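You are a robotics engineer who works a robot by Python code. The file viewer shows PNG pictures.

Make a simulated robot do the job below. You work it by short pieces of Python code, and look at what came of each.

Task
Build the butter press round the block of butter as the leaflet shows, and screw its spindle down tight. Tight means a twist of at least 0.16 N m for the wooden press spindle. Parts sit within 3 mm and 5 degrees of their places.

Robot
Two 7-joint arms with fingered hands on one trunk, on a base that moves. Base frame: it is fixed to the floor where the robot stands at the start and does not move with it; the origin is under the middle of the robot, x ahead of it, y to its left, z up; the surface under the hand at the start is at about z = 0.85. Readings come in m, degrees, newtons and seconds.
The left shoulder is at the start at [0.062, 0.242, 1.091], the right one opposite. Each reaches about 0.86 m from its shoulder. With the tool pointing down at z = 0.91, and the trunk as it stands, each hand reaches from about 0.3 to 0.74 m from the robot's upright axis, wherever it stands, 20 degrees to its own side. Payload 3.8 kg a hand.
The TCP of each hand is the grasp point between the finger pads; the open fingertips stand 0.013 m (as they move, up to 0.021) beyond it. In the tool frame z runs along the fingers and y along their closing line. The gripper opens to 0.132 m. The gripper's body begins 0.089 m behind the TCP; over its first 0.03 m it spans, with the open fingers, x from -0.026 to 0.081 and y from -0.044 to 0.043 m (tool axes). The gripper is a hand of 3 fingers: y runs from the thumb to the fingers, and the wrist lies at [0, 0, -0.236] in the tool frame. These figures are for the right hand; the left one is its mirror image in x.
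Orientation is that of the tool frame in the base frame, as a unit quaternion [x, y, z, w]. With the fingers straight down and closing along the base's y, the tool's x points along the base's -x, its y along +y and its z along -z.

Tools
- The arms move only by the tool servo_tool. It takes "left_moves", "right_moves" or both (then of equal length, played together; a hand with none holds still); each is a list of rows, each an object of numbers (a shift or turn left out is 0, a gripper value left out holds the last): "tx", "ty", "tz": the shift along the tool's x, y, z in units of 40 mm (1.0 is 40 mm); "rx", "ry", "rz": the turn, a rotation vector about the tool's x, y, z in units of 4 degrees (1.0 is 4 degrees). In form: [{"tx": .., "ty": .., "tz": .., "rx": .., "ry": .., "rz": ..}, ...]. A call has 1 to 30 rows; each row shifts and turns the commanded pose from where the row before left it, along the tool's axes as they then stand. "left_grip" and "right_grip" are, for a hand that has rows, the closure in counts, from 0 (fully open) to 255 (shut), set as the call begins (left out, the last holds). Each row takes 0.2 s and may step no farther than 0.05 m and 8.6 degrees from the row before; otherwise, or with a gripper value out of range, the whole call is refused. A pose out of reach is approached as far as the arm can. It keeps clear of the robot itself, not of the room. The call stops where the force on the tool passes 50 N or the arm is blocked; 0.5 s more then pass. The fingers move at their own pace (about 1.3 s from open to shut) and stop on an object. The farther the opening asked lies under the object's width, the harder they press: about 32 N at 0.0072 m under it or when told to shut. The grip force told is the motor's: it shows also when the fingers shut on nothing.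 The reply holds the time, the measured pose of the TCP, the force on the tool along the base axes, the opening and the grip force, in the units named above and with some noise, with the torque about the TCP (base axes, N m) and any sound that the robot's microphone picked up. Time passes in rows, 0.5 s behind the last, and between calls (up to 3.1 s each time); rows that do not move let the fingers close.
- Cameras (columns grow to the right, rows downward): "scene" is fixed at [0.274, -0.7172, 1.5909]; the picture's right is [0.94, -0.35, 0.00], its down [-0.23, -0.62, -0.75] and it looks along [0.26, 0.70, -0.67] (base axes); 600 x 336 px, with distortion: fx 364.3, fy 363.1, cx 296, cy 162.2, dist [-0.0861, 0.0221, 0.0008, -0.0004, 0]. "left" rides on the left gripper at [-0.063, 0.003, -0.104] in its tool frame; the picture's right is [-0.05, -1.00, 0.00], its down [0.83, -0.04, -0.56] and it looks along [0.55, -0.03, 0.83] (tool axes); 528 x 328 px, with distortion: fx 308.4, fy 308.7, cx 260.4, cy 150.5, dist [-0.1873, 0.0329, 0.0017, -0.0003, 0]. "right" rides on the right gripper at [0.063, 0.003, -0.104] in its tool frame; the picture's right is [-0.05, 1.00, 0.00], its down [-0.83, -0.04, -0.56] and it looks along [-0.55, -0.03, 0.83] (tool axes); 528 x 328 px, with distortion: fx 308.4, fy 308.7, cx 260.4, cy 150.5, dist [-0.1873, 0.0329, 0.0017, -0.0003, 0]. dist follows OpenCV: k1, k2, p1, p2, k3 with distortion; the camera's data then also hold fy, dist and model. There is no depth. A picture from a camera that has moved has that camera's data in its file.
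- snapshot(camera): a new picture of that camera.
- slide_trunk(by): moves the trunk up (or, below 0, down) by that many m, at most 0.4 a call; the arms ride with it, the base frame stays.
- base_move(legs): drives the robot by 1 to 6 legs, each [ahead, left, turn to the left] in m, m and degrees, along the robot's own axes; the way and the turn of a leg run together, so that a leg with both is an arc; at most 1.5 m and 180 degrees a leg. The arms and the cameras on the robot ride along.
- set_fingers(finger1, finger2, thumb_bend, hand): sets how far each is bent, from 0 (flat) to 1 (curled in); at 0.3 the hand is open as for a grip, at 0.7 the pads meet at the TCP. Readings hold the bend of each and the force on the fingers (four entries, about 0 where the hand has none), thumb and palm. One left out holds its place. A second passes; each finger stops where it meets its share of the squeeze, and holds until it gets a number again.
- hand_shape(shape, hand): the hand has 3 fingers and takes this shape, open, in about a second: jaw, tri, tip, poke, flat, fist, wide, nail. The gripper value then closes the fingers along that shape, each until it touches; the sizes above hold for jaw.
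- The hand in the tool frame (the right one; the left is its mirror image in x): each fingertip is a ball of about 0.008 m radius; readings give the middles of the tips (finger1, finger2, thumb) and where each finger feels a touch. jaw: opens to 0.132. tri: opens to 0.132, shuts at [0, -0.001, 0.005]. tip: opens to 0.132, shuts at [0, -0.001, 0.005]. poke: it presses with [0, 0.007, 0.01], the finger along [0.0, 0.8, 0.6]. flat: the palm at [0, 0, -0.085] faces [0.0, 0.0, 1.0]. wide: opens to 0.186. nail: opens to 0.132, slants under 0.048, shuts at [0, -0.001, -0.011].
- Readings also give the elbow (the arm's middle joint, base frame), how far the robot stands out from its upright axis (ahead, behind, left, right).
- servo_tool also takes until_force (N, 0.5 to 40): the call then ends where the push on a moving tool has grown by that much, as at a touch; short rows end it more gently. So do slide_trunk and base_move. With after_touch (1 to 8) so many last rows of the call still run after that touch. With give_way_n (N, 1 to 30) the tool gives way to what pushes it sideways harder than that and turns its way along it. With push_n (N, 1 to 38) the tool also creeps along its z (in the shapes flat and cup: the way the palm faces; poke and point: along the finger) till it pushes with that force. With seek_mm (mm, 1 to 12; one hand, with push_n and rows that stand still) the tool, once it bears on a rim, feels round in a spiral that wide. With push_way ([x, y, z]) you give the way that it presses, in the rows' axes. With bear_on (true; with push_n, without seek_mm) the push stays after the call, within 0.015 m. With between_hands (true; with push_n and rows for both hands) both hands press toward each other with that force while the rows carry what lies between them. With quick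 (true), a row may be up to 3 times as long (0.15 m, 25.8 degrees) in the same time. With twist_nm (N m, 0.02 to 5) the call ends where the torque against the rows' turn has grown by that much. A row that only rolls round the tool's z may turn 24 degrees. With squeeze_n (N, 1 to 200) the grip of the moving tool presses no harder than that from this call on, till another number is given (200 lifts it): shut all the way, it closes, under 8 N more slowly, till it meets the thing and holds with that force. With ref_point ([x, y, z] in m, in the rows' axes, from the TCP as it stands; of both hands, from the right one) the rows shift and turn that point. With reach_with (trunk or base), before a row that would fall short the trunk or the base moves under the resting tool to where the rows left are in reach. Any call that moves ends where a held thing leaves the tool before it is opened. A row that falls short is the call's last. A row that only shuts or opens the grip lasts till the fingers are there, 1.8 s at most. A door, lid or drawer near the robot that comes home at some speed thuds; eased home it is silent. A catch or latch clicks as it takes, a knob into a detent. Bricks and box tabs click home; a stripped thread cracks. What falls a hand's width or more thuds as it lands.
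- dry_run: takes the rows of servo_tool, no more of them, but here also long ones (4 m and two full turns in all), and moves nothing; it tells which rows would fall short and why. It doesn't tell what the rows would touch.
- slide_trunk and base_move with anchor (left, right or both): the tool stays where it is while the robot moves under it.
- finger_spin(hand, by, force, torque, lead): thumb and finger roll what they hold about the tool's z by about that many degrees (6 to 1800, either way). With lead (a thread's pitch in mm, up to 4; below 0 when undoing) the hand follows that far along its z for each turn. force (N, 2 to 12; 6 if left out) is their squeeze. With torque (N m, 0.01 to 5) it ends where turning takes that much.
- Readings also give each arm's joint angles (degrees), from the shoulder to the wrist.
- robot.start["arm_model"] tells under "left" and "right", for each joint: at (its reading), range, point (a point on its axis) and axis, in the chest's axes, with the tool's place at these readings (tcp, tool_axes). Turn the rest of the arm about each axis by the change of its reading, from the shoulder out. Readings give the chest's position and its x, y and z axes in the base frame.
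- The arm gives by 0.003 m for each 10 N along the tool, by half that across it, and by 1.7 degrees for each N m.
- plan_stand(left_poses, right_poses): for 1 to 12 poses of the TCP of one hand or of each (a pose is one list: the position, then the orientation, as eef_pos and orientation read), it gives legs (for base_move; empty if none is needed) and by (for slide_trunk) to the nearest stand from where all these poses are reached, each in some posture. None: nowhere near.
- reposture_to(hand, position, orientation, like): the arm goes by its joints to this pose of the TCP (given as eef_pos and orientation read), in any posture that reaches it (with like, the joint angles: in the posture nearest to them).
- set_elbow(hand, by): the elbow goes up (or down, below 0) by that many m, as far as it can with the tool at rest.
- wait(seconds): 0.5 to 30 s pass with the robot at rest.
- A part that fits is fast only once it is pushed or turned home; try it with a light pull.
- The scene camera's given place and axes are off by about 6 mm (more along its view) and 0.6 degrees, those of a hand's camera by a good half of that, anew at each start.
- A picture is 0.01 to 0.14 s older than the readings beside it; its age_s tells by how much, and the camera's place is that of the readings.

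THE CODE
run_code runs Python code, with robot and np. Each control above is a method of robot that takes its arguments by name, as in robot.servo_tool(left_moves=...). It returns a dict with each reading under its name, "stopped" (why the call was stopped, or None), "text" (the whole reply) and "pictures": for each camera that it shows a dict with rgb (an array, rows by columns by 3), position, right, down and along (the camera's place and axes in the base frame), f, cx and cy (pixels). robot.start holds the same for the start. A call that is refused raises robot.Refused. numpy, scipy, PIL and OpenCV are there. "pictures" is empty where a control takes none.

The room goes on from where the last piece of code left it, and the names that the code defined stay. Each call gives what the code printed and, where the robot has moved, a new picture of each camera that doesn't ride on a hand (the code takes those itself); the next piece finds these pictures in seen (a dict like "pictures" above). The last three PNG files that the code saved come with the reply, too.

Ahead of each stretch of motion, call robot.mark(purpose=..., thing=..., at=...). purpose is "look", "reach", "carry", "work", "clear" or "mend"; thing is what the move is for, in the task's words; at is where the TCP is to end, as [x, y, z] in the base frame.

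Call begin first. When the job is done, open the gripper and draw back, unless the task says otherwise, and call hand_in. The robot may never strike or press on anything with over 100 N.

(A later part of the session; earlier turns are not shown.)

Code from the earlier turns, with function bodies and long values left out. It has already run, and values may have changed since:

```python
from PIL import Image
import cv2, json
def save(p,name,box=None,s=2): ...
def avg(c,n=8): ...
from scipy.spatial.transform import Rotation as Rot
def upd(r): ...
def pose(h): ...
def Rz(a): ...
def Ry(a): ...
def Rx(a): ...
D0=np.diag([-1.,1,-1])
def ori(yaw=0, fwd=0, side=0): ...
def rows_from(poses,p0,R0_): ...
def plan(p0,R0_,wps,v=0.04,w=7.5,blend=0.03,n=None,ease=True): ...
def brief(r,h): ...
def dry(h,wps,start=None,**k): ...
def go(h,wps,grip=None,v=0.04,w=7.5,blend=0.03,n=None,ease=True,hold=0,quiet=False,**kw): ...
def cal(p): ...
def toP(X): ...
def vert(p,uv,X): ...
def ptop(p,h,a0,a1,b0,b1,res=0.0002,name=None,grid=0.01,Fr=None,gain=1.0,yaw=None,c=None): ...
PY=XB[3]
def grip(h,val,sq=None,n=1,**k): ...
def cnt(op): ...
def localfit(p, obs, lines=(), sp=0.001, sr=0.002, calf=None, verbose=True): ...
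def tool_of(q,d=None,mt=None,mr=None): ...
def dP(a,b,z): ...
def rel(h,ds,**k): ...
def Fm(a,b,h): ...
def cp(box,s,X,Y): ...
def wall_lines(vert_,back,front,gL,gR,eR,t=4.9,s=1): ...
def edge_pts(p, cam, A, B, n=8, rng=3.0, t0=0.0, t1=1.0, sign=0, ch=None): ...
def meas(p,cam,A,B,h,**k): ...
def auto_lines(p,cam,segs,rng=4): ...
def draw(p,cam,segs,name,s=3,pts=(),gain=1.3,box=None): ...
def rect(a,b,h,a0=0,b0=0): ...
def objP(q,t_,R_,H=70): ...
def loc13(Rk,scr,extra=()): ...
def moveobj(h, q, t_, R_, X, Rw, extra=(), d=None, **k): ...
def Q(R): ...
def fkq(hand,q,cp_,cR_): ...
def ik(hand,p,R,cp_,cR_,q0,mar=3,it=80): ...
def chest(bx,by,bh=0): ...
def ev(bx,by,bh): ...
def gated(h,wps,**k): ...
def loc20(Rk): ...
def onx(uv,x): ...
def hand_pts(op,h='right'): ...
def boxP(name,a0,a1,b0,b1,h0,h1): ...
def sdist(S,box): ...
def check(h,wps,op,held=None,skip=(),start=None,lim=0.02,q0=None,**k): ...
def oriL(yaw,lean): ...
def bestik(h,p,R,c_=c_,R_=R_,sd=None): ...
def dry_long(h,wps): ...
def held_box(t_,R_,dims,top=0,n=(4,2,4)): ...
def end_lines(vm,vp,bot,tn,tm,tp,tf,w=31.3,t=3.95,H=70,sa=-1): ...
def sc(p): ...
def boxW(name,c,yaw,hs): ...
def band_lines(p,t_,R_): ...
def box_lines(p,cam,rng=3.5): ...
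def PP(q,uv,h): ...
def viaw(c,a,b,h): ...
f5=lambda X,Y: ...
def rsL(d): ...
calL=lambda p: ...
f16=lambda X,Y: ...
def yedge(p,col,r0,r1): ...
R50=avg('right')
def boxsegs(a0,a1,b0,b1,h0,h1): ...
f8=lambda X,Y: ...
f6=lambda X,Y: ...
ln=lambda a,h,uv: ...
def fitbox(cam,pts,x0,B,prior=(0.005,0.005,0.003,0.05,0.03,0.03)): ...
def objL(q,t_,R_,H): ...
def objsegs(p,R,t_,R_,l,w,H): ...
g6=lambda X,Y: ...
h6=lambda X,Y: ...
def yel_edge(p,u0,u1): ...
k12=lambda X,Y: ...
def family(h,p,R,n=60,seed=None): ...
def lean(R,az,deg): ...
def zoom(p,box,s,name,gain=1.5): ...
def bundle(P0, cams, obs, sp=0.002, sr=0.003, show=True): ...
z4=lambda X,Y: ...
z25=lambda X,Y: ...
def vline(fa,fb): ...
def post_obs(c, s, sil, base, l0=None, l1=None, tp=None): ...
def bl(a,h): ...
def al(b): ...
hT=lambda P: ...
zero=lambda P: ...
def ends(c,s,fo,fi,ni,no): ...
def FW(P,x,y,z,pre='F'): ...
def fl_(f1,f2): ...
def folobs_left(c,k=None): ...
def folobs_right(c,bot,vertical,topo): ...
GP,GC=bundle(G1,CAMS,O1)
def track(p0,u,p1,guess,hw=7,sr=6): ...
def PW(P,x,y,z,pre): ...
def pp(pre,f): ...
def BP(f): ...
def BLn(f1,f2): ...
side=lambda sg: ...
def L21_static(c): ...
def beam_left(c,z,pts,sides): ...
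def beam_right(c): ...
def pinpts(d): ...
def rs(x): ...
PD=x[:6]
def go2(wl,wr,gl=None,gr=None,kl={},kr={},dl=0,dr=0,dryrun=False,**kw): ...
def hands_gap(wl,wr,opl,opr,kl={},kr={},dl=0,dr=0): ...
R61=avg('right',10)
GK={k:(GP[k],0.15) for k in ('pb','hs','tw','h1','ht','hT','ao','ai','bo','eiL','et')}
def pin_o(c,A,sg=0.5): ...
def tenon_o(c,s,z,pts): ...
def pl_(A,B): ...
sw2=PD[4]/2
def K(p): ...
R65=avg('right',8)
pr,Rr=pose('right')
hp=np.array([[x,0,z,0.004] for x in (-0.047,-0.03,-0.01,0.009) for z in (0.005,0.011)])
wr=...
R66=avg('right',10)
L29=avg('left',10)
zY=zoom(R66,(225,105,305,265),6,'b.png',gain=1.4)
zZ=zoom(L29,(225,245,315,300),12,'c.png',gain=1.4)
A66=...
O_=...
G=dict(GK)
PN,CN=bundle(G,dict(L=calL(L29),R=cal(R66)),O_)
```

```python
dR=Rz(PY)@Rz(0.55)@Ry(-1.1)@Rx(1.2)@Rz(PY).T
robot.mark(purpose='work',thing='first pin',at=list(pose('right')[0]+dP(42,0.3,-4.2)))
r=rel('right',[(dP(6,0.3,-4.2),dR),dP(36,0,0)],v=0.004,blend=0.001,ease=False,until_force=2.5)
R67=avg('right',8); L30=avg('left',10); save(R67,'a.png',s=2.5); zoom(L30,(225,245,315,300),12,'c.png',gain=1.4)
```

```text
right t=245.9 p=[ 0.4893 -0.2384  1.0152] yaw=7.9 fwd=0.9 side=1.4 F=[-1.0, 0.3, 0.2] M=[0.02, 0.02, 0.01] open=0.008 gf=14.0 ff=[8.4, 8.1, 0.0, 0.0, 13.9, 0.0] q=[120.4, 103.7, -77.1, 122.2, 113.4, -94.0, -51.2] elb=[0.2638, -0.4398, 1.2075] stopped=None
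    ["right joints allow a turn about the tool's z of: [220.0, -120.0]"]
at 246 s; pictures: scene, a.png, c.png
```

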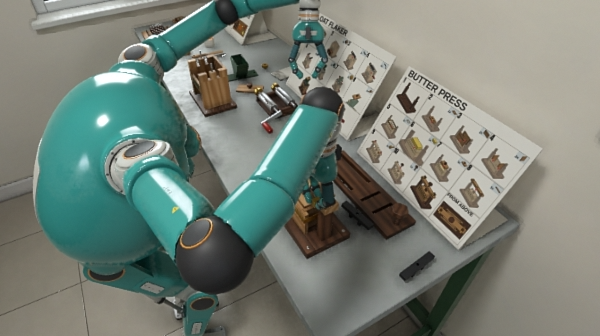

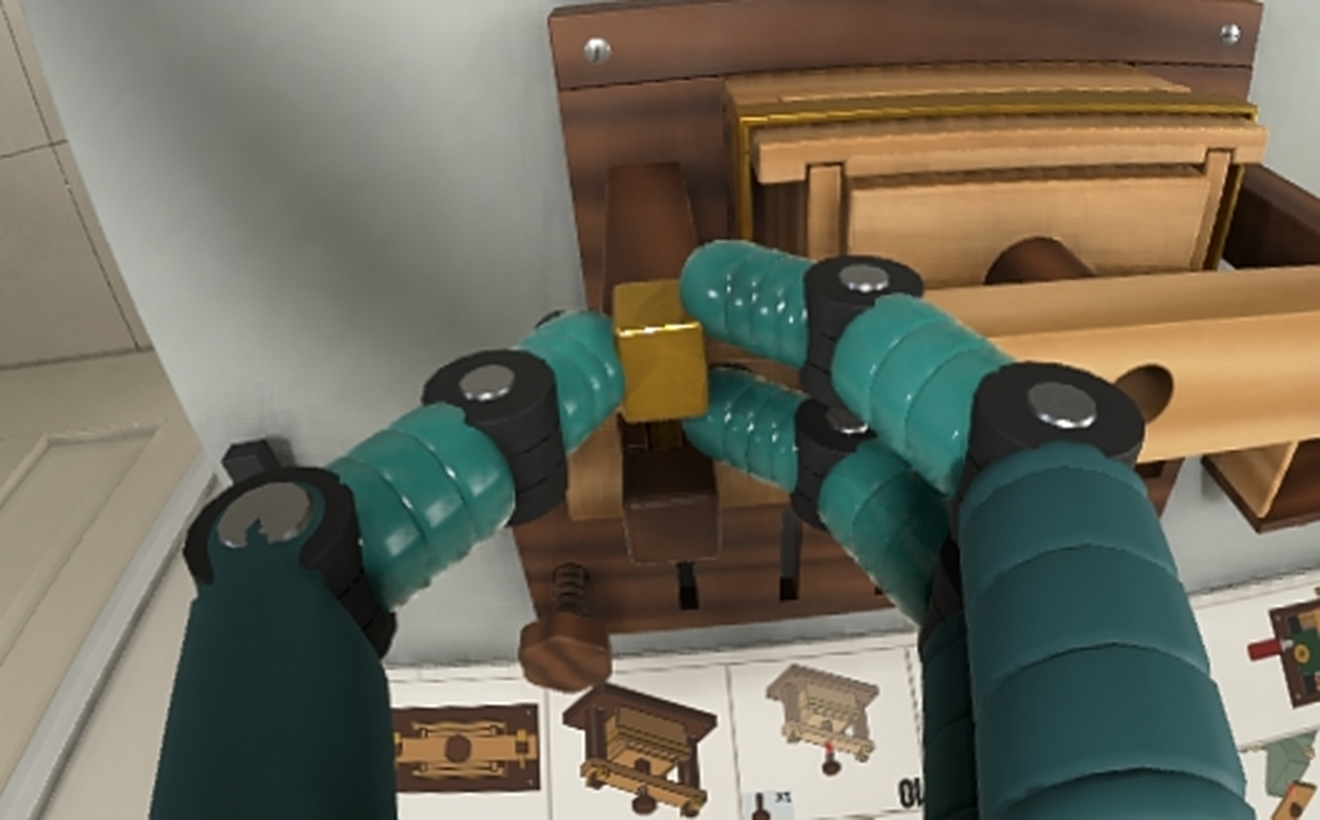

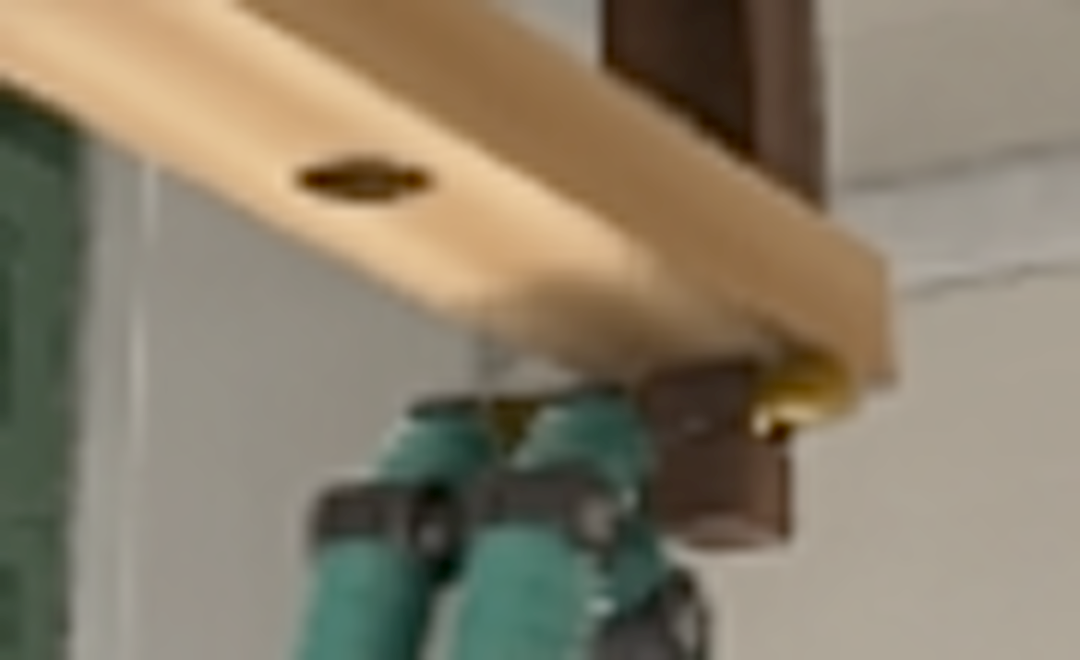

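```python
robot.mark(purpose='work',thing='first pin',at=list(pose('right')[0]+dP(-19.5,-20,-2.5)))
r=grip('right',cnt(0.024)); fy=r['right_fingertips'][1][1]*1000
pr,Rr=pose('right')
db=-fy+0.4+0.8
w1=[(pr+dP(-36,0,-1),Rr),(pr+dP(-37,db,-2.5),Rr),(pr+dP(-30,db,-2.5),Rr)]
ps=plan(pr,Rr,w1,v=0.005,blend=0.004,ease=False); ps+=plan(ps[-1][0],Rr,[(pr+dP(-13,db,-2.5),Rr)],v=0.0025,ease=False)
rows=rows_from(ps,pr,Rr); print(len(rows))
r=upd(robot.servo_tool(right_moves=rows,until_force=4)); brief(r,'right'); print(toP(pose('right')[0])*1000-toP(pr)*1000)
R68=avg('right',8); L31=avg('left',10); save(R68,'a.png',s=2.5); zoom(L31,(225,245,315,300),12,'c.png',gain=1.4)
```

```text
right t=247.0 p=[ 0.4897 -0.2384  1.0151] yaw=7.8 fwd=1.0 side=1.4 F=[-0.6, -0.5, -0.7] M=[0.01, 0.01, -0.01] open=0.0227 gf=0.1 ff=[0.0, 0.0, 0.0, 0.0, 0.1, 0.0] q=[120.4, 103.8, -77.1, 122.3, 113.3, -93.9, -51.2] elb=[0.2638, -0.4398, 1.2075] stopped=None
    ["right joints allow a turn about the tool's z of: [220.0, -120.0]"]
   tips [[0.012, 0.0198, 0.0049], [-0.0125, 0.0207, 0.0047], [-0.0004, -0.021, 0.0038]]
20
right t=251.6 p=[ 0.4756 -0.2607  1.0132] yaw=7.9 fwd=1.0 side=1.3 F=[-2.5, -1.1, 0.1] M=[0.02, -0.03, 0.04] open=0.0222 gf=0.0 ff=[0.1, 2.5, 0.0, 0.0, 0.0, 0.0] q=[118.3, 108.8, -75.8, 123.6, 113.6, -94.2, -55.1] elb=[0.2343, -0.4454, 1.2073] stopped=stopped in row 20 (right hand): the force on the tool changed by as much as was asked; the commanded pose now lies on the row's line, as far along as the tool got
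    ["right joints allow a turn about the tool's z of: [220.0, -110.0]", "stopped in row 20 (right hand): the force on the tool changed by as much as was asked; the commanded pose now lies on the row's line, as far along as the tool got"]
[-17.70644609 -19.55969751  -1.9       ]
at 252 s; pictures: scene, a.png, c.png
```

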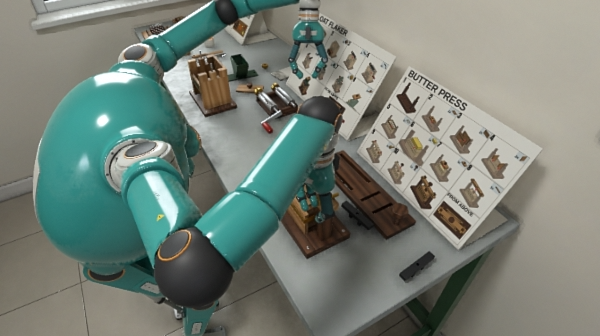

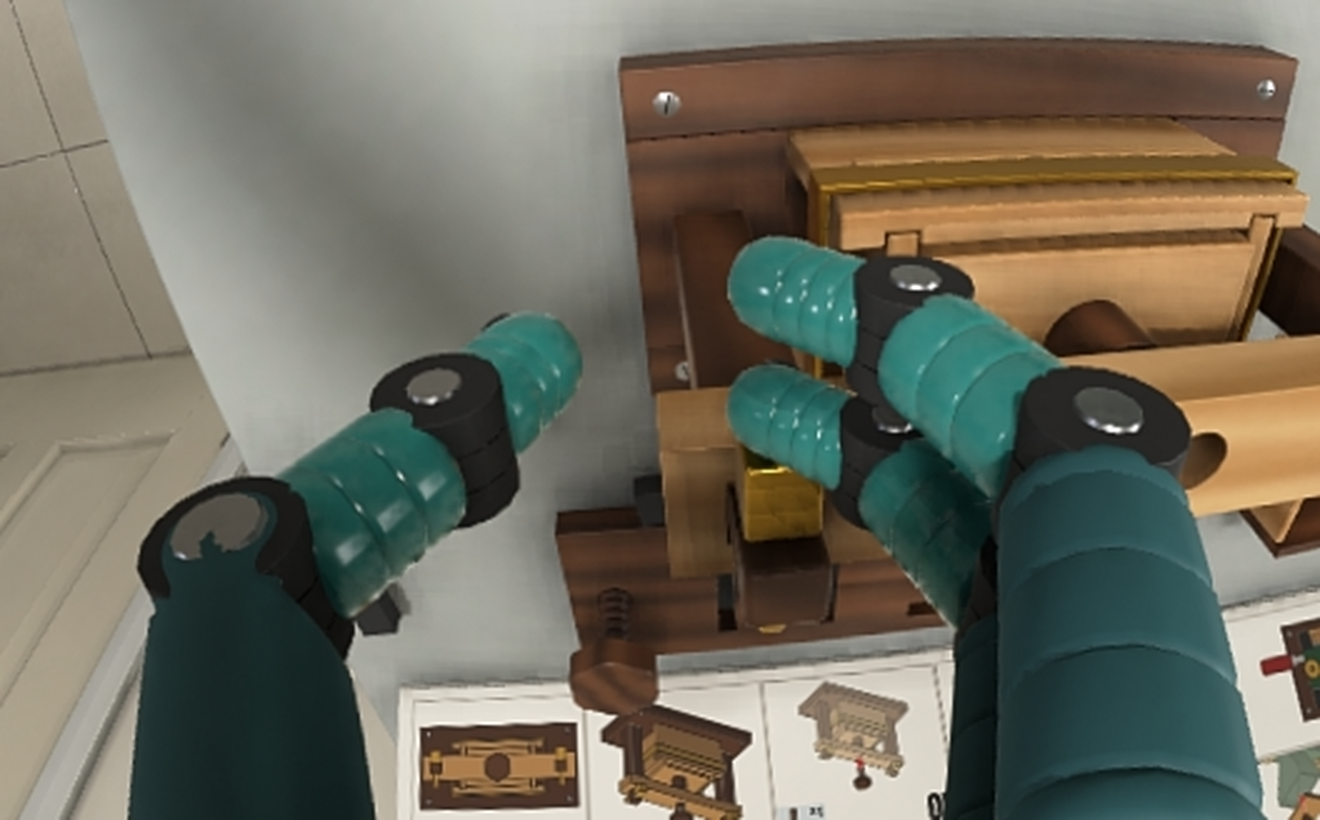

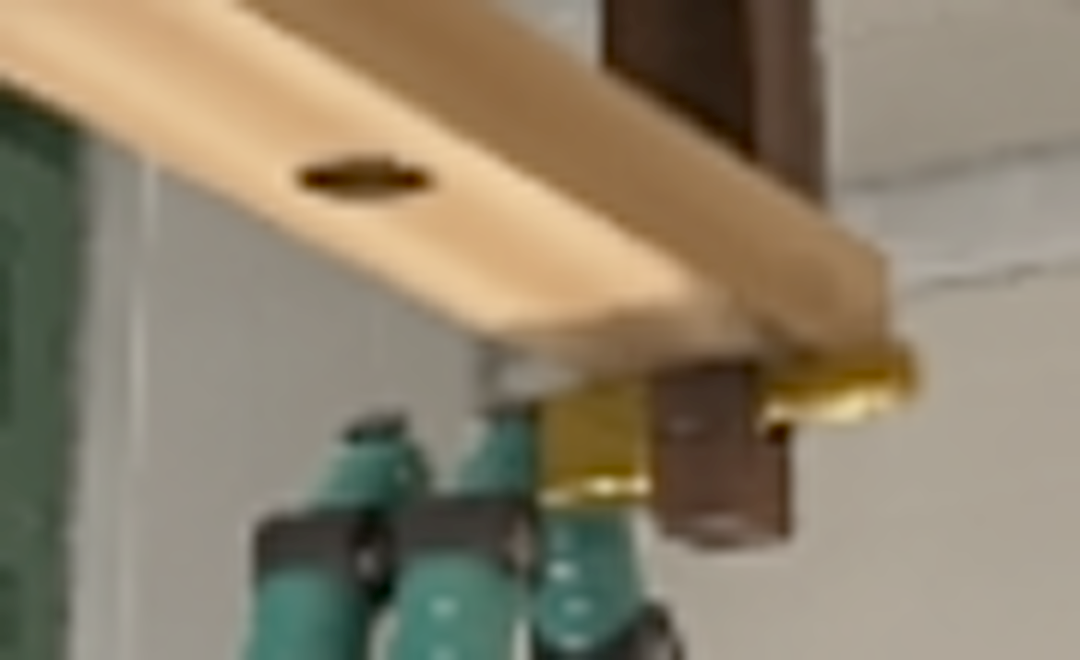

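```python
zA1=zoom(R50,(290,200,350,275),13,'a.png',gain=1.7); zA2=zoom(R68,(218,226,272,292),14,'b.png',gain=1.7)
ims=[cv2.resize(p['rgb'][b[1]:b[3],b[0]:b[2]],(640,480),interpolation=cv2.INTER_CUBIC) for p,b in ((R61,(115,245,205,328)),(R68,(300,262,390,328)),(R50,(215,255,305,328)),(R50,(295,260,410,328)))]
Image.fromarray(np.vstack([np.hstack(ims[:2]),np.hstack(ims[2:])])[::-1,::-1].copy()).save('c.png')
```

```text
at 252 s; pictures: a.png, b.png, c.png
```

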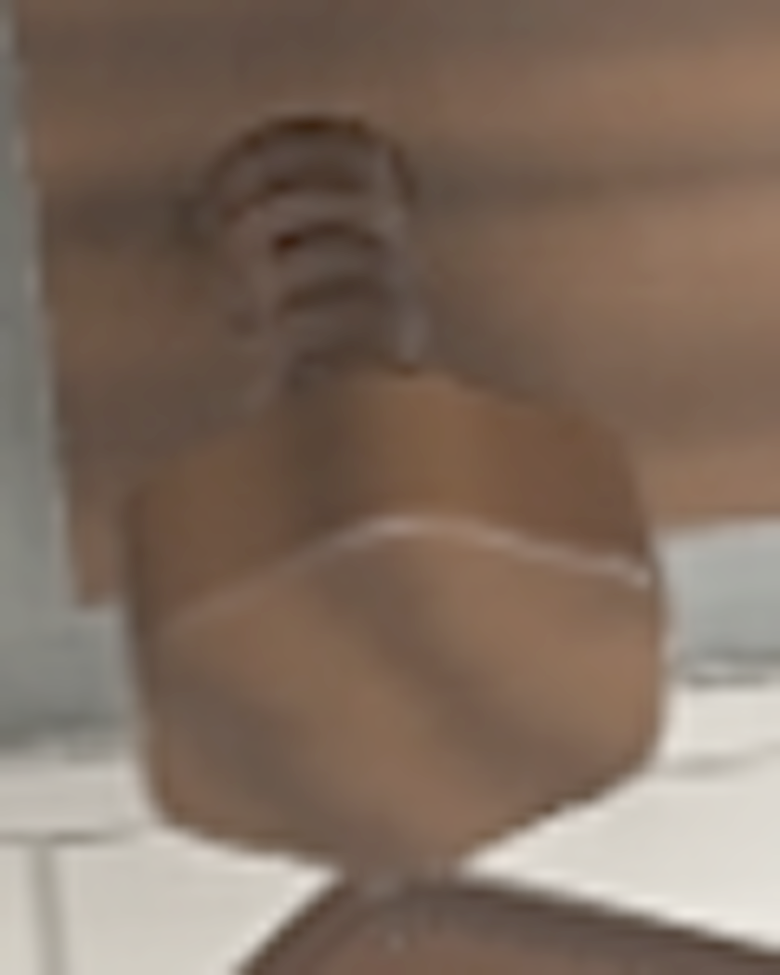

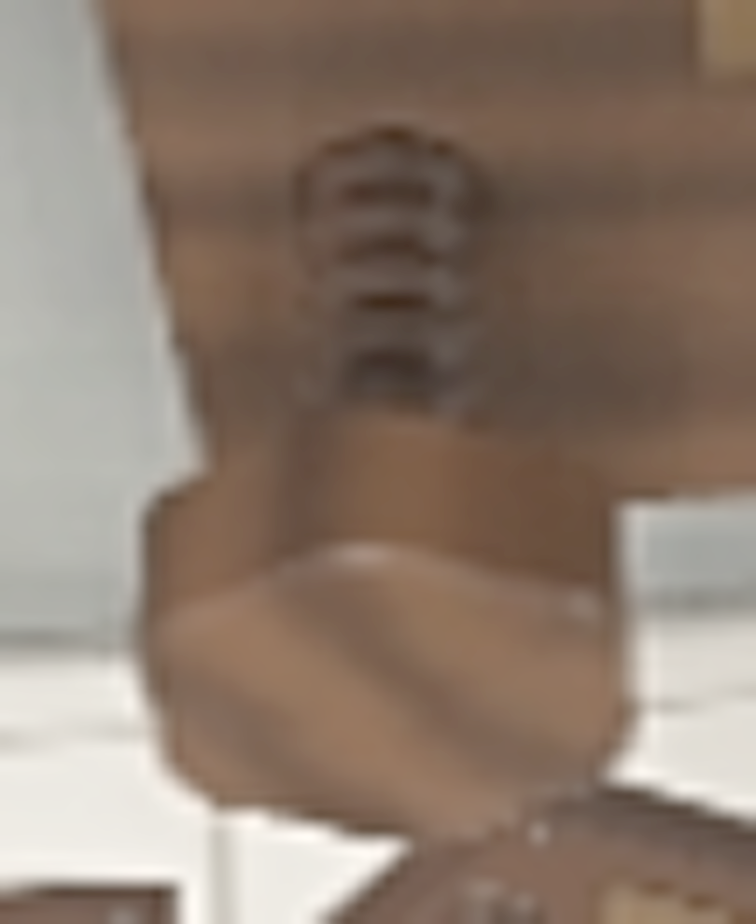

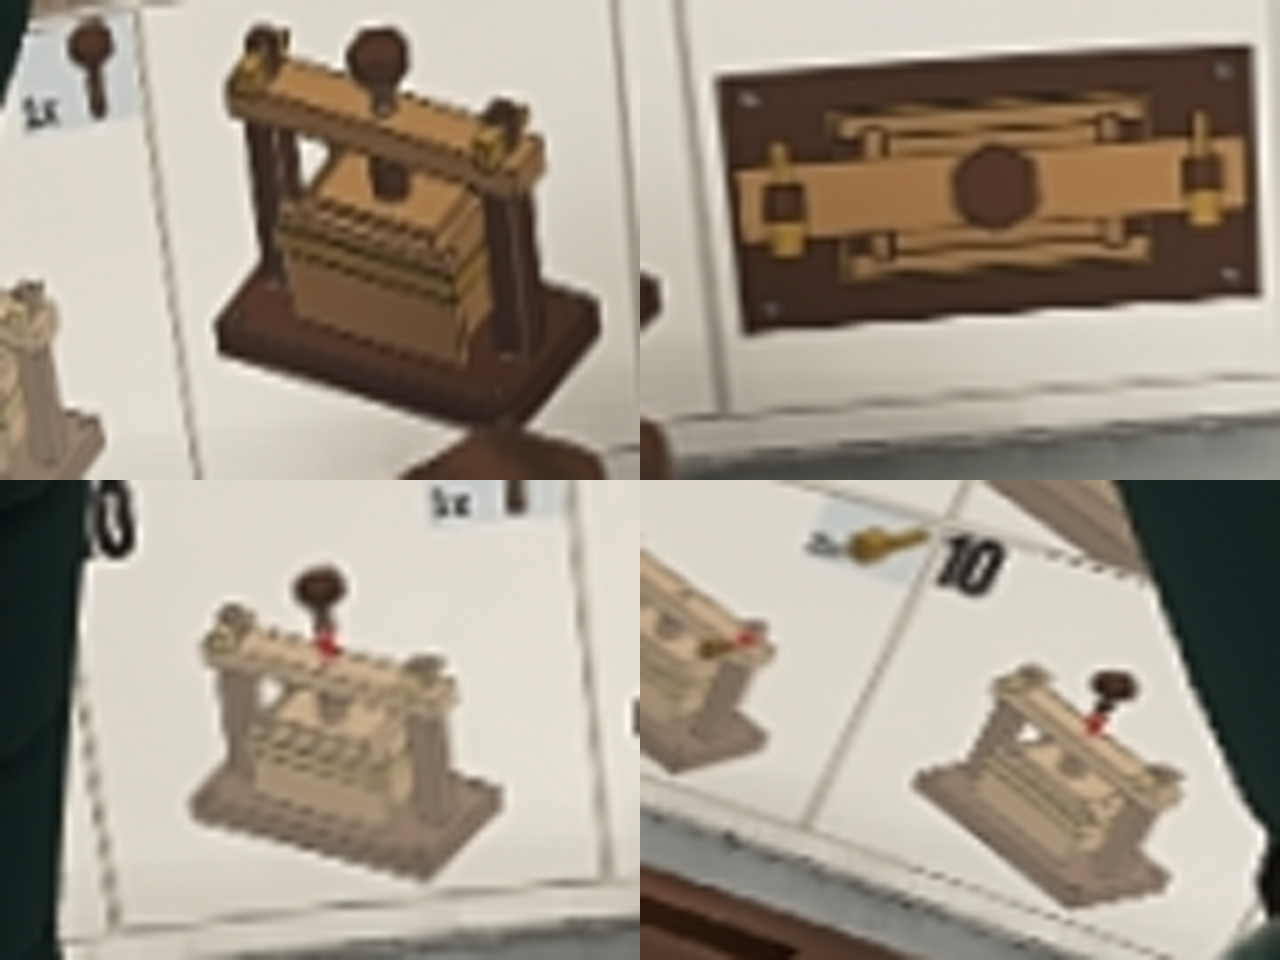

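```python
def hexp(P,k,z=0,r=None): 
    an=np.radians(P['Ky']+60*k); r=P['Kr'] if r is None else r; return np.array([P['Ka']+r*np.cos(an),P['Kb']+r*np.sin(an),P['Kh']+z])
# corner 0 points away from the robot; +1 is toward the left
OS=[('A',lambda P,k=k:hexp(P,k),zA1(*u),1) for k,u in ((3,(405,520)),(2,(652,578)),(1,(655,760)),(0,(410,880)),(5,(165,815)),(4,(150,635)))]+[('A',lambda P:hexp(P,3,-P['Kt']),zA1(385,365),1),('A',lambda P:hexp(P,4,-P['Kt']),zA1(130,490),1)]
OS+=[('B',lambda P,k=k:hexp(P,k),zA2(*u),1) for k,u in ((3,(365,548)),(2,(610,600)),(1,(625,755)),(5,(190,790)),(4,(148,630)))]+[('B',lambda P:hexp(P,3,-P['Kt']),zA2(360,410),1),('B',lambda P:hexp(P,4,-P['Kt']),zA2(145,505),1)]
OS+=[('A',lambda P:(P['Ka']-P['hr'],P['Kb'],-5),zA1(310,118),1),('B',lambda P:(P['Ka']-P['hr'],P['Kb'],-5),zA2(390,130),1)]
OS+=[('A',lambda P:(50,-107.8,0.6),g6(203,553)),('B',lambda P:(-50,-107.8,0.6),z25(667,103)),('B',lambda P:(-50,107.8,0.6),z25(1266,90))]
PK,CK=bundle(dict(Ka=(184,4),Kb=(-151,4),Kh=(44,3),Ky=(0,20),Kr=(19.5,2),Kt=(16,3),hr=(8,0.7)),dict(A=GC['R50'],B=cal(R68)),OS,sp=0.001,sr=0.002)
qq=CK['A']
for u in ((318,172),(325,230),(335,292)): print(toP(vert(qq,zA1(*u),Fm(PK['Ka']-6,PK['Kb'],0)))*1000)
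qq=CK['B']
for u in ((388,188),(385,245),(385,300),(385,362)): print(toP(vert(qq,zA2(*u),Fm(PK['Ka']-6,PK['Kb'],0)))*1000)
```

```text
Ka=184.35±1.30, Kb=-149.79±0.48, Kh=46.40±0.94, Ky=-0.17±0.95, Kr=20.59±0.35, Kt=13.19±0.78, hr=8.04±0.68
A [ 0.2  0.2 -0.1] [ 0.01 -0.    0.02] [-0.-0.7] [0.7-0.1] [-0.2-0.1] [0.-0.6] [0.0.1] [0.10.2] [-0.80.2] [0.10.2] [-0.60.1] [0.20.1]
B [ 0.5  0.9 -1.4] [-0.02 -0.01 -0.07] [-0.10.] [-0.0.7] [0.30.1] [-0.2-0.4] [0.0.7] [0.3-0.3] [0.8-0.4] [-0.40.2] [0.4-0.] [-0.7-0.2]
[ 178.275776   -149.13879183   -0.93246463]
[ 178.32114074 -149.52928406    5.37489756]
[ 178.34536463 -149.74269807   11.96575873]
[ 178.36396038 -149.6758024    -0.48766822]
[ 178.33746772 -149.90241131    5.68594791]
[ 178.34043706 -149.87716456   11.50603185]
[ 178.34354336 -149.8507127    17.91342048]
at 252 s; pictures: none, as the robot has not moved
```

```python
boxP('pinR',-26,32,-104,-89,128,143)
pr,Rr=pose('right'); KY=PY+60
wr=[(pr+dP(-10,-2,2),Rr),(pr+dP(-8,-18,55),ori(14)),(Fm(70,-150,200),ori(40)),(Fm(180,-150,130),ori(KY)),(Fm(184.3,-149.8,70),ori(KY))]
check('right',wr+[(Fm(184.3,-149.8,44),ori(KY))],0.056,lim=0.025,blend=0.012)
robot.mark(purpose='reach',thing='spindle',at=list(Fm(184.3,-149.8,70)))
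d=dry('right',wr,v=0.024,blend=0.012)
```

```text
ik err 0.3 q [ 107.   70.  -78.   70.   98.  -89. -135.] | knob-f2 3@0.97, knob-th 3@0.97, pinR-f2 7@0.00, knob-f1 9@0.97, beam-f2 19@0.00, tenonR-f2 24@0.00
18 every row is in reach
right fingertips at the last pose, as now bent (base frame): [[0.685, -0.258, 0.937], [0.694, -0.236, 0.937], [0.728, -0.261, 0.938]]
at 252 s; pictures: scene
```

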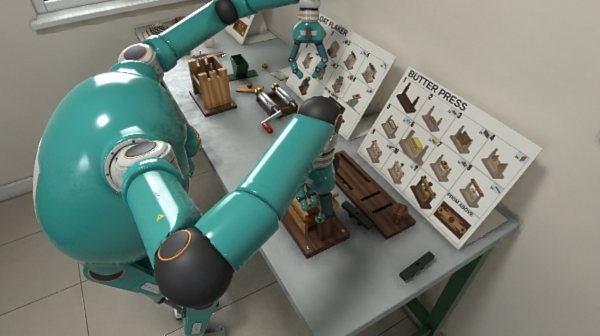

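```python
robot.mark(purpose='clear',thing='first pin',at=list(pr+dP(-10,-8,22)))
go('right',[(pr+dP(-10,-1,2),Rr),(pr+dP(-10,-8,22),ori(10))],v=0.01,blend=0.005,ease=False,quiet=True)
robot.mark(purpose='reach',thing='spindle',at=list(Fm(184.3,-149.8,70)))
wr=[(pr+dP(-6,-20,55),ori(16))]+wr[2:]
gated('right',wr,v=0.024,grip=cnt(0.056))
R69=avg('right',10); L32=avg('left',10); save(R69,'a.png',s=2.5); zoom(L32,(185,200,315,300),9,'b.png',gain=1.4)
```

```text
17 every row is in reach
right fingertips at the last pose, as now bent (base frame): [[0.685, -0.258, 0.938], [0.693, -0.236, 0.938], [0.728, -0.261, 0.94]]
right t=256.7 p=[ 0.7081 -0.2538  0.9437] yaw=69.6 fwd=-0.1 side=-0.2 F=[0.2, 0.1, -1.0] M=[0.07, -0.05, -0.01] open=0.0546 gf=0.0 ff=[0.0, 0.0, 0.0, 0.1, 0.1, 0.0] q=[109.4, 70.1, -76.2, 69.7, 98.5, -93.0, -135.1] elb=[0.4231, -0.3479, 1.1582] stopped=None
    ["right joints allow a turn about the tool's z of: [310.0, -30.0]"]
at 257 s; pictures: scene, a.png, b.png
```

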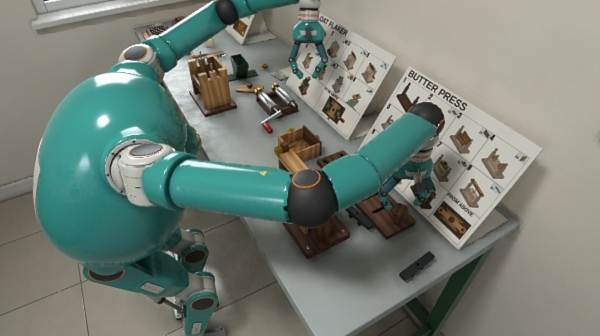

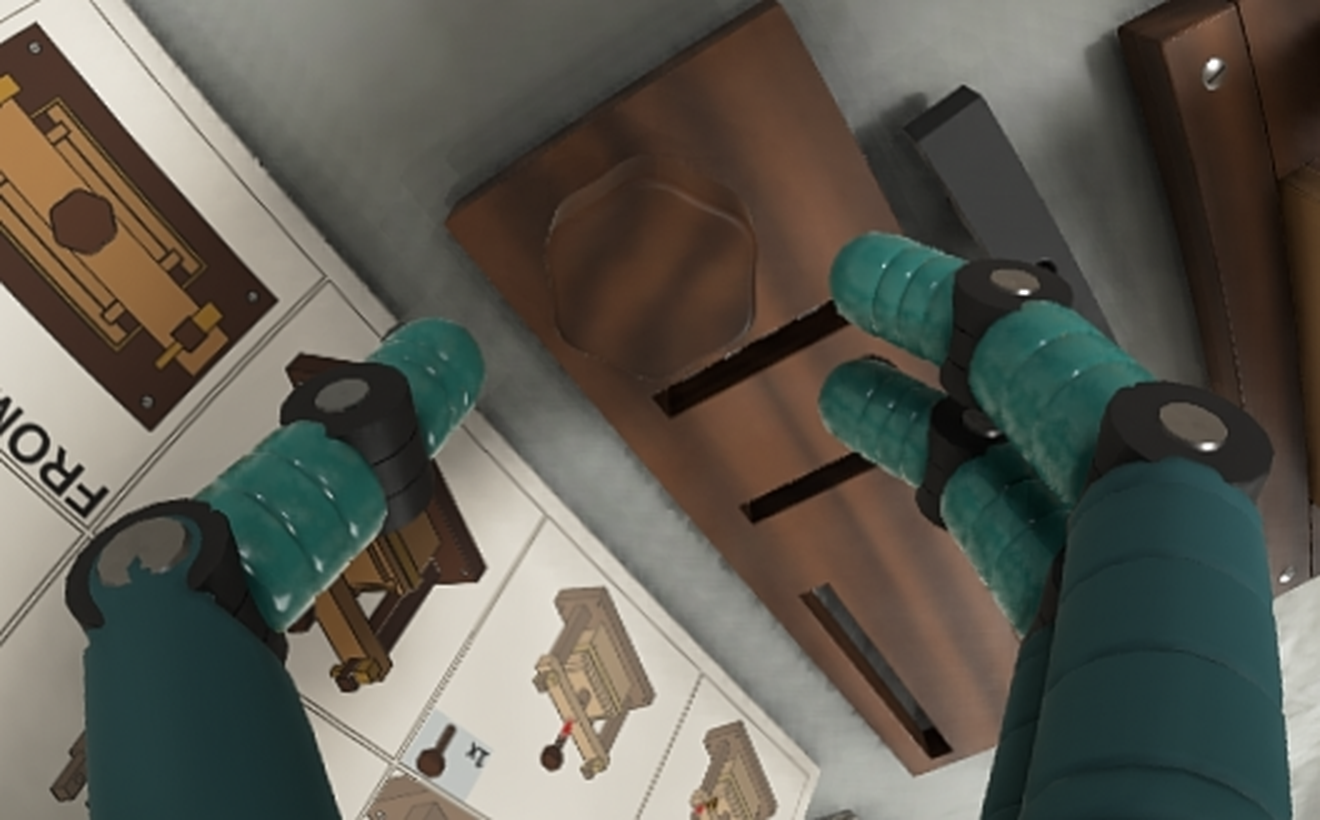

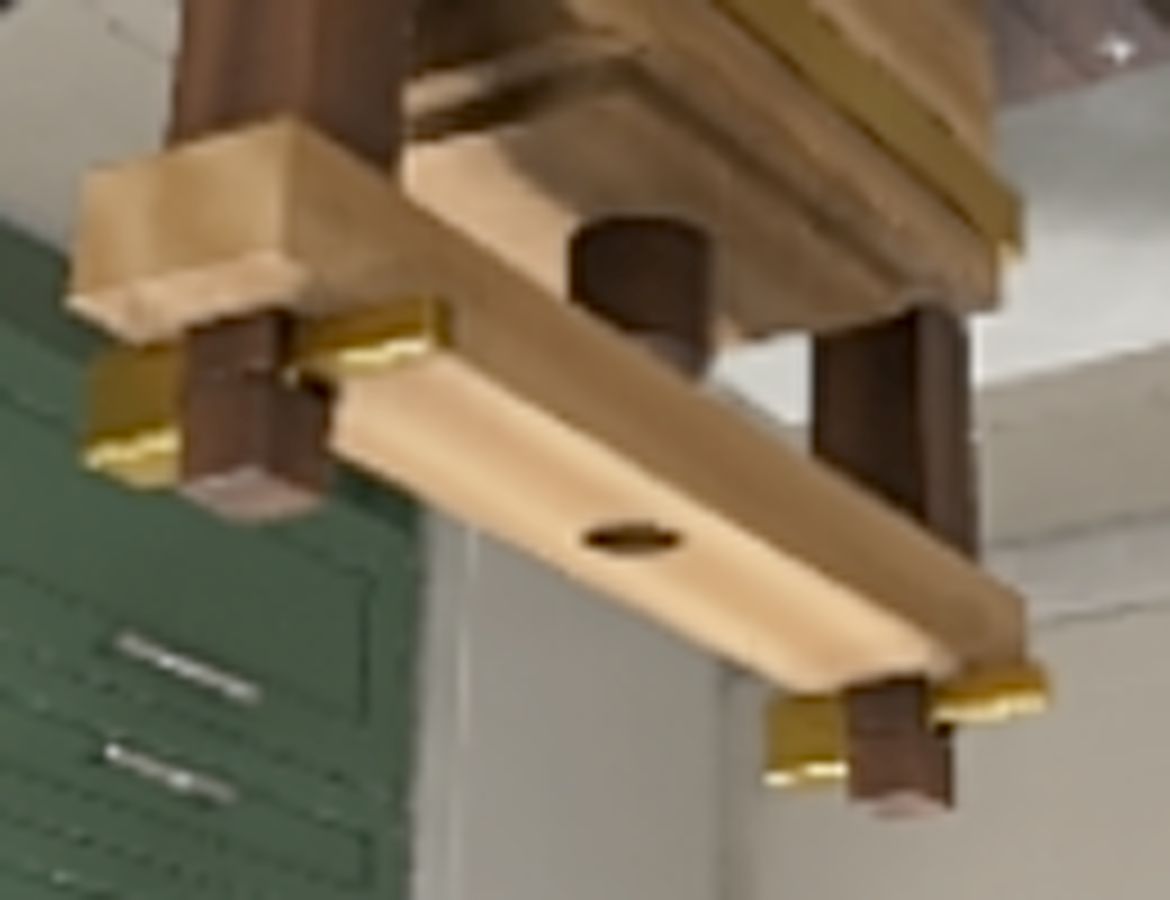

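```python
z69=zoom(R69,(208,52,312,160),9,'a.png',gain=1.8)
c69=localfit(R69,[(Fm(50,-107.8,0.6),z25(1214,73)),(Fm(50,107.8,0.6),z25(1288,577))],sp=0.001)
ptop(c69,0.0464,0.155,0.215,-0.18,-0.12,res=0.00008,name='b.png',gain=1.8,grid=0.005)
pt,Rt=tool_of(c69); print(toP(pt)*1000,Rot.from_matrix(Rt@D0).as_euler('ZYX',degrees=True))
```

```text
cam shift (press axes, mm) [ 0.32  3.71 -0.79] rot [ 0.01 -0.01  0.  ] res [ 0.1  0.6 -0.1 -0.7]
[ 184.79161287 -147.38574682   69.92050544] [69.59834828  0.10400274 -0.21191541]
at 257 s; pictures: a.png, b.png
```

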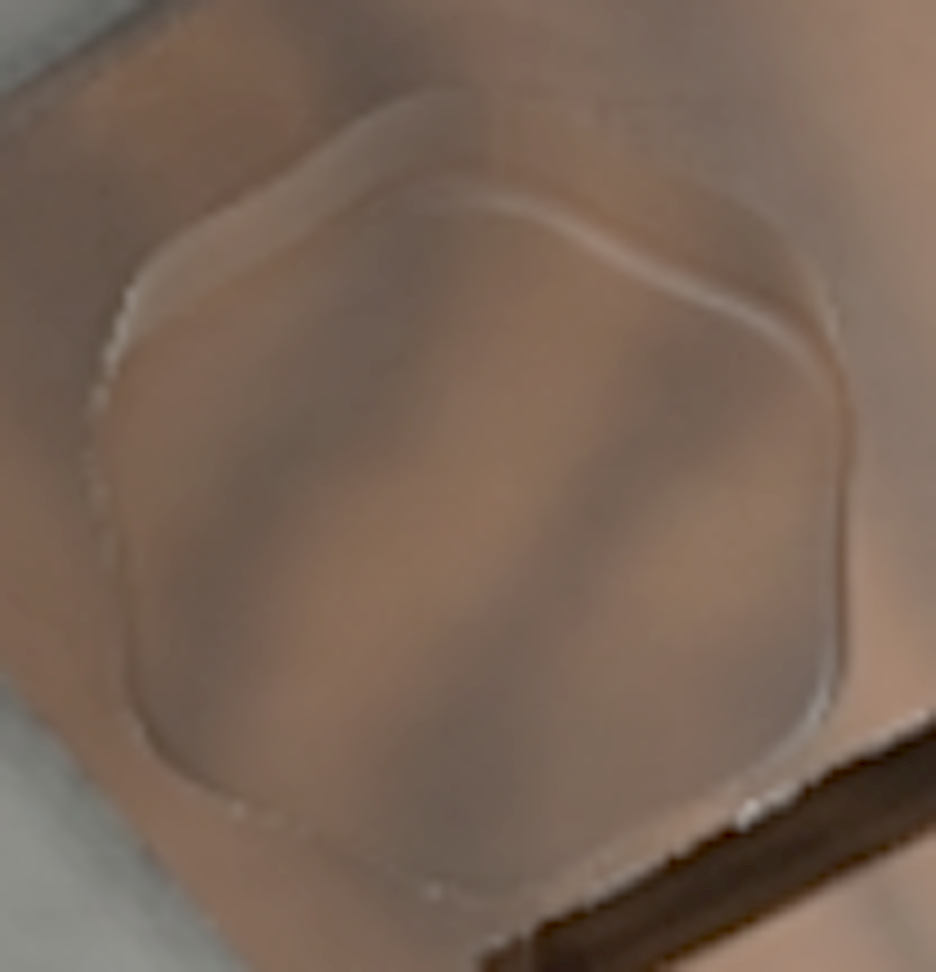

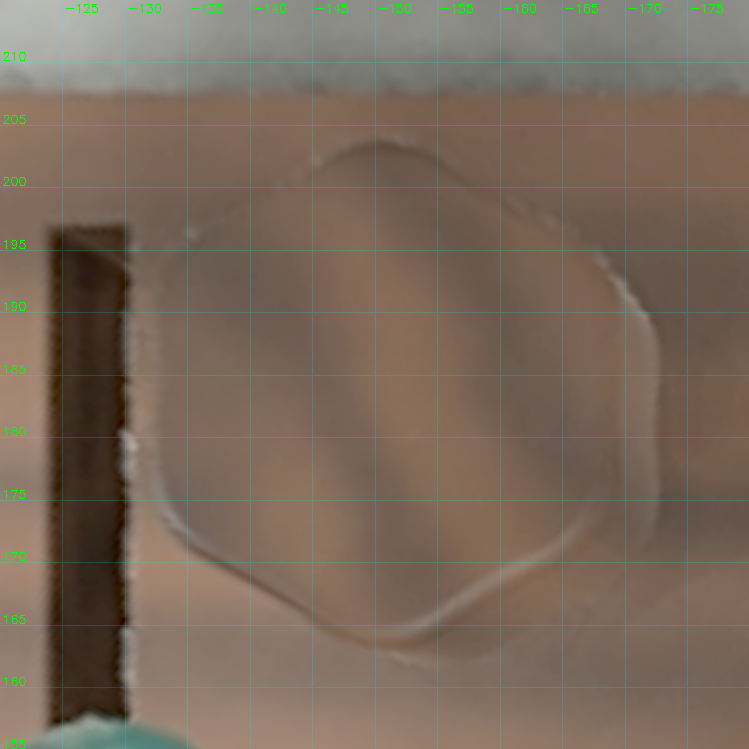

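```python
pr,Rr=pose('right'); dv=Fm(183.5,-150.8,44.5)-pt-Rr[:,1]*0.0003
robot.mark(purpose='reach',thing='spindle',at=list(pr+dv))
rel('right',[(dv*[1,1,0.4],Rz(0.25)),dv*[0,0,0.6]],v=0.008,blend=0.004)
r=grip('right',255,sq=22,n=3)
R70=avg('right',8); save(R70,'a.png',(130,40,400,260),4)
```

```text
right t=258.0 p=[ 0.7077 -0.2581  0.9181] yaw=70.2 fwd=-0.1 side=-0.1 F=[-0.4, 0.2, 0.6] M=[0.03, 0.02, -0.02] open=0.0546 gf=0.1 ff=[0.0, 0.0, 0.0, 0.0, 0.1, 0.0] q=[106.5, 70.1, -76.1, 70.3, 97.6, -90.4, -135.8] elb=[0.4234, -0.3532, 1.146] stopped=None
    ["right joints allow a turn about the tool's z of: [310.0, -30.0]"]
right t=259.8 p=[ 0.7077 -0.258   0.9181] yaw=70.2 fwd=-0.1 side=-0.1 F=[0.2, -0.3, 0.2] M=[0.03, -0.03, -0.03] open=0.0307 gf=21.8 ff=[9.6, 11.6, 0.0, 0.0, 21.2, 0.1] q=[106.5, 70.1, -76.1, 70.3, 97.7, -90.4, -135.8] elb=[0.4234, -0.3532, 1.146] stopped=None
    ["right joints allow a turn about the tool's z of: [310.0, -30.0]"]
   tips [[0.0115, 0.0221, 0.0049], [-0.0124, 0.024, 0.0053], [0.0001, -0.0237, 0.0046]]
at 260 s; pictures: scene, a.png
```

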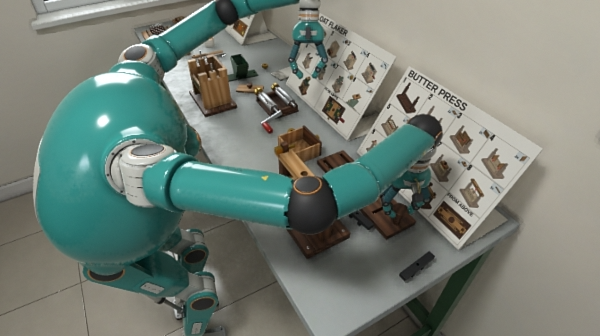

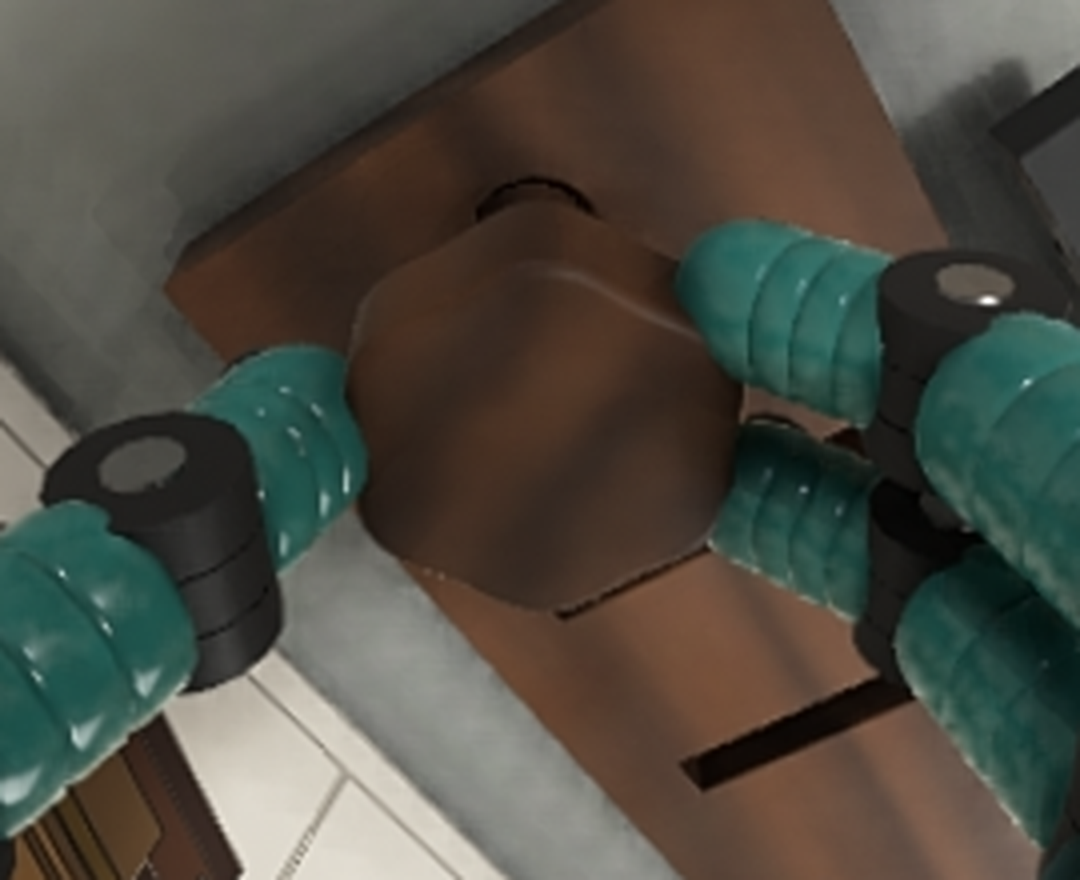

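```python
pr,Rr=pose('right'); SY=135
hs_=np.array([[0,0,z,0.008] for z in np.linspace(0.01,0.059,6)])
wr=[(pr+[0,0,0.04],Rr),(pr+dP(-15,10,130),ori(82)),(Fm(60,-35,218),ori(120)),(Fm(0,0,216),ori(SY)),(Fm(-1,-1,203),ori(SY))]
check('right',wr,0.034,held=hs_,lim=0.02,blend=0.015); hands_gap([(pose('left')[0],None)],wr,0.024,0.034,kr=dict(v=0.02))
robot.mark(purpose='carry',thing='spindle',at=list(Fm(-1,-1,203)))
d=dry('right',wr,v=0.02,blend=0.015)
```

```text
ik err 0.2 q [ 121.   83.  -62.  116.  118. -105. -158.] | knob-held -19@0.08, rack-held -2@0.00, knob-f2 -0@0.00, knob-th -0@0.00, knob-f1 3@0.00, beam-held 8@0.97, table-held 12@0.00
gap between the arms, mm [381. 382. 381. 381. 381. 382. 379. 373. 365. 355. 346. 338. 329. 319.
 311. 303. 297. 291. 286. 284. 284.]
21 every row is in reach
right fingertips at the last pose, as now bent (base frame): [[0.492, -0.161, 1.069], [0.474, -0.146, 1.069], [0.516, -0.12, 1.07]]
at 260 s; pictures: scene
```

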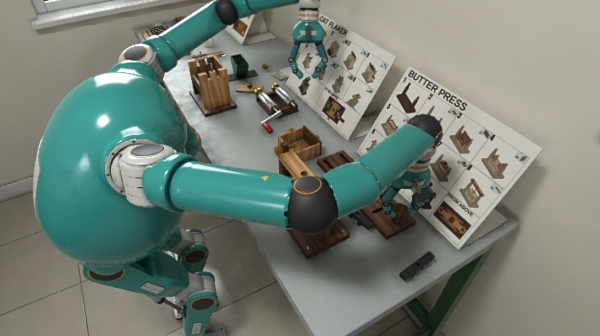

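```python
gated('right',wr,v=0.02,blend=0.015)
R71=avg('right',10); L33=avg('left',10); save(R71,'a.png',s=2.5); zL3=zoom(L33,(215,215,305,328),9,'b.png',gain=1.5)
```

```text
21 every row is in reach
right fingertips at the last pose, as now bent (base frame): [[0.492, -0.161, 1.069], [0.474, -0.146, 1.069], [0.516, -0.12, 1.07]]
right t=264.5 p=[ 0.4983 -0.1374  1.0747] yaw=135.0 fwd=0.1 side=-0.1 F=[0.9, -0.2, -0.5] M=[-0.01, -0.02, 0.01] open=0.0307 gf=21.7 ff=[9.8, 11.4, 0.0, 0.1, 20.9, 0.0] q=[121.8, 83.6, -63.2, 117.0, 118.4, -104.6, -158.4] elb=[0.3625, -0.3909, 1.2219] stopped=None
    ["right joints allow a turn about the tool's z of: [340.0, -20.0]"]
at 264 s; pictures: scene, a.png, b.png
```

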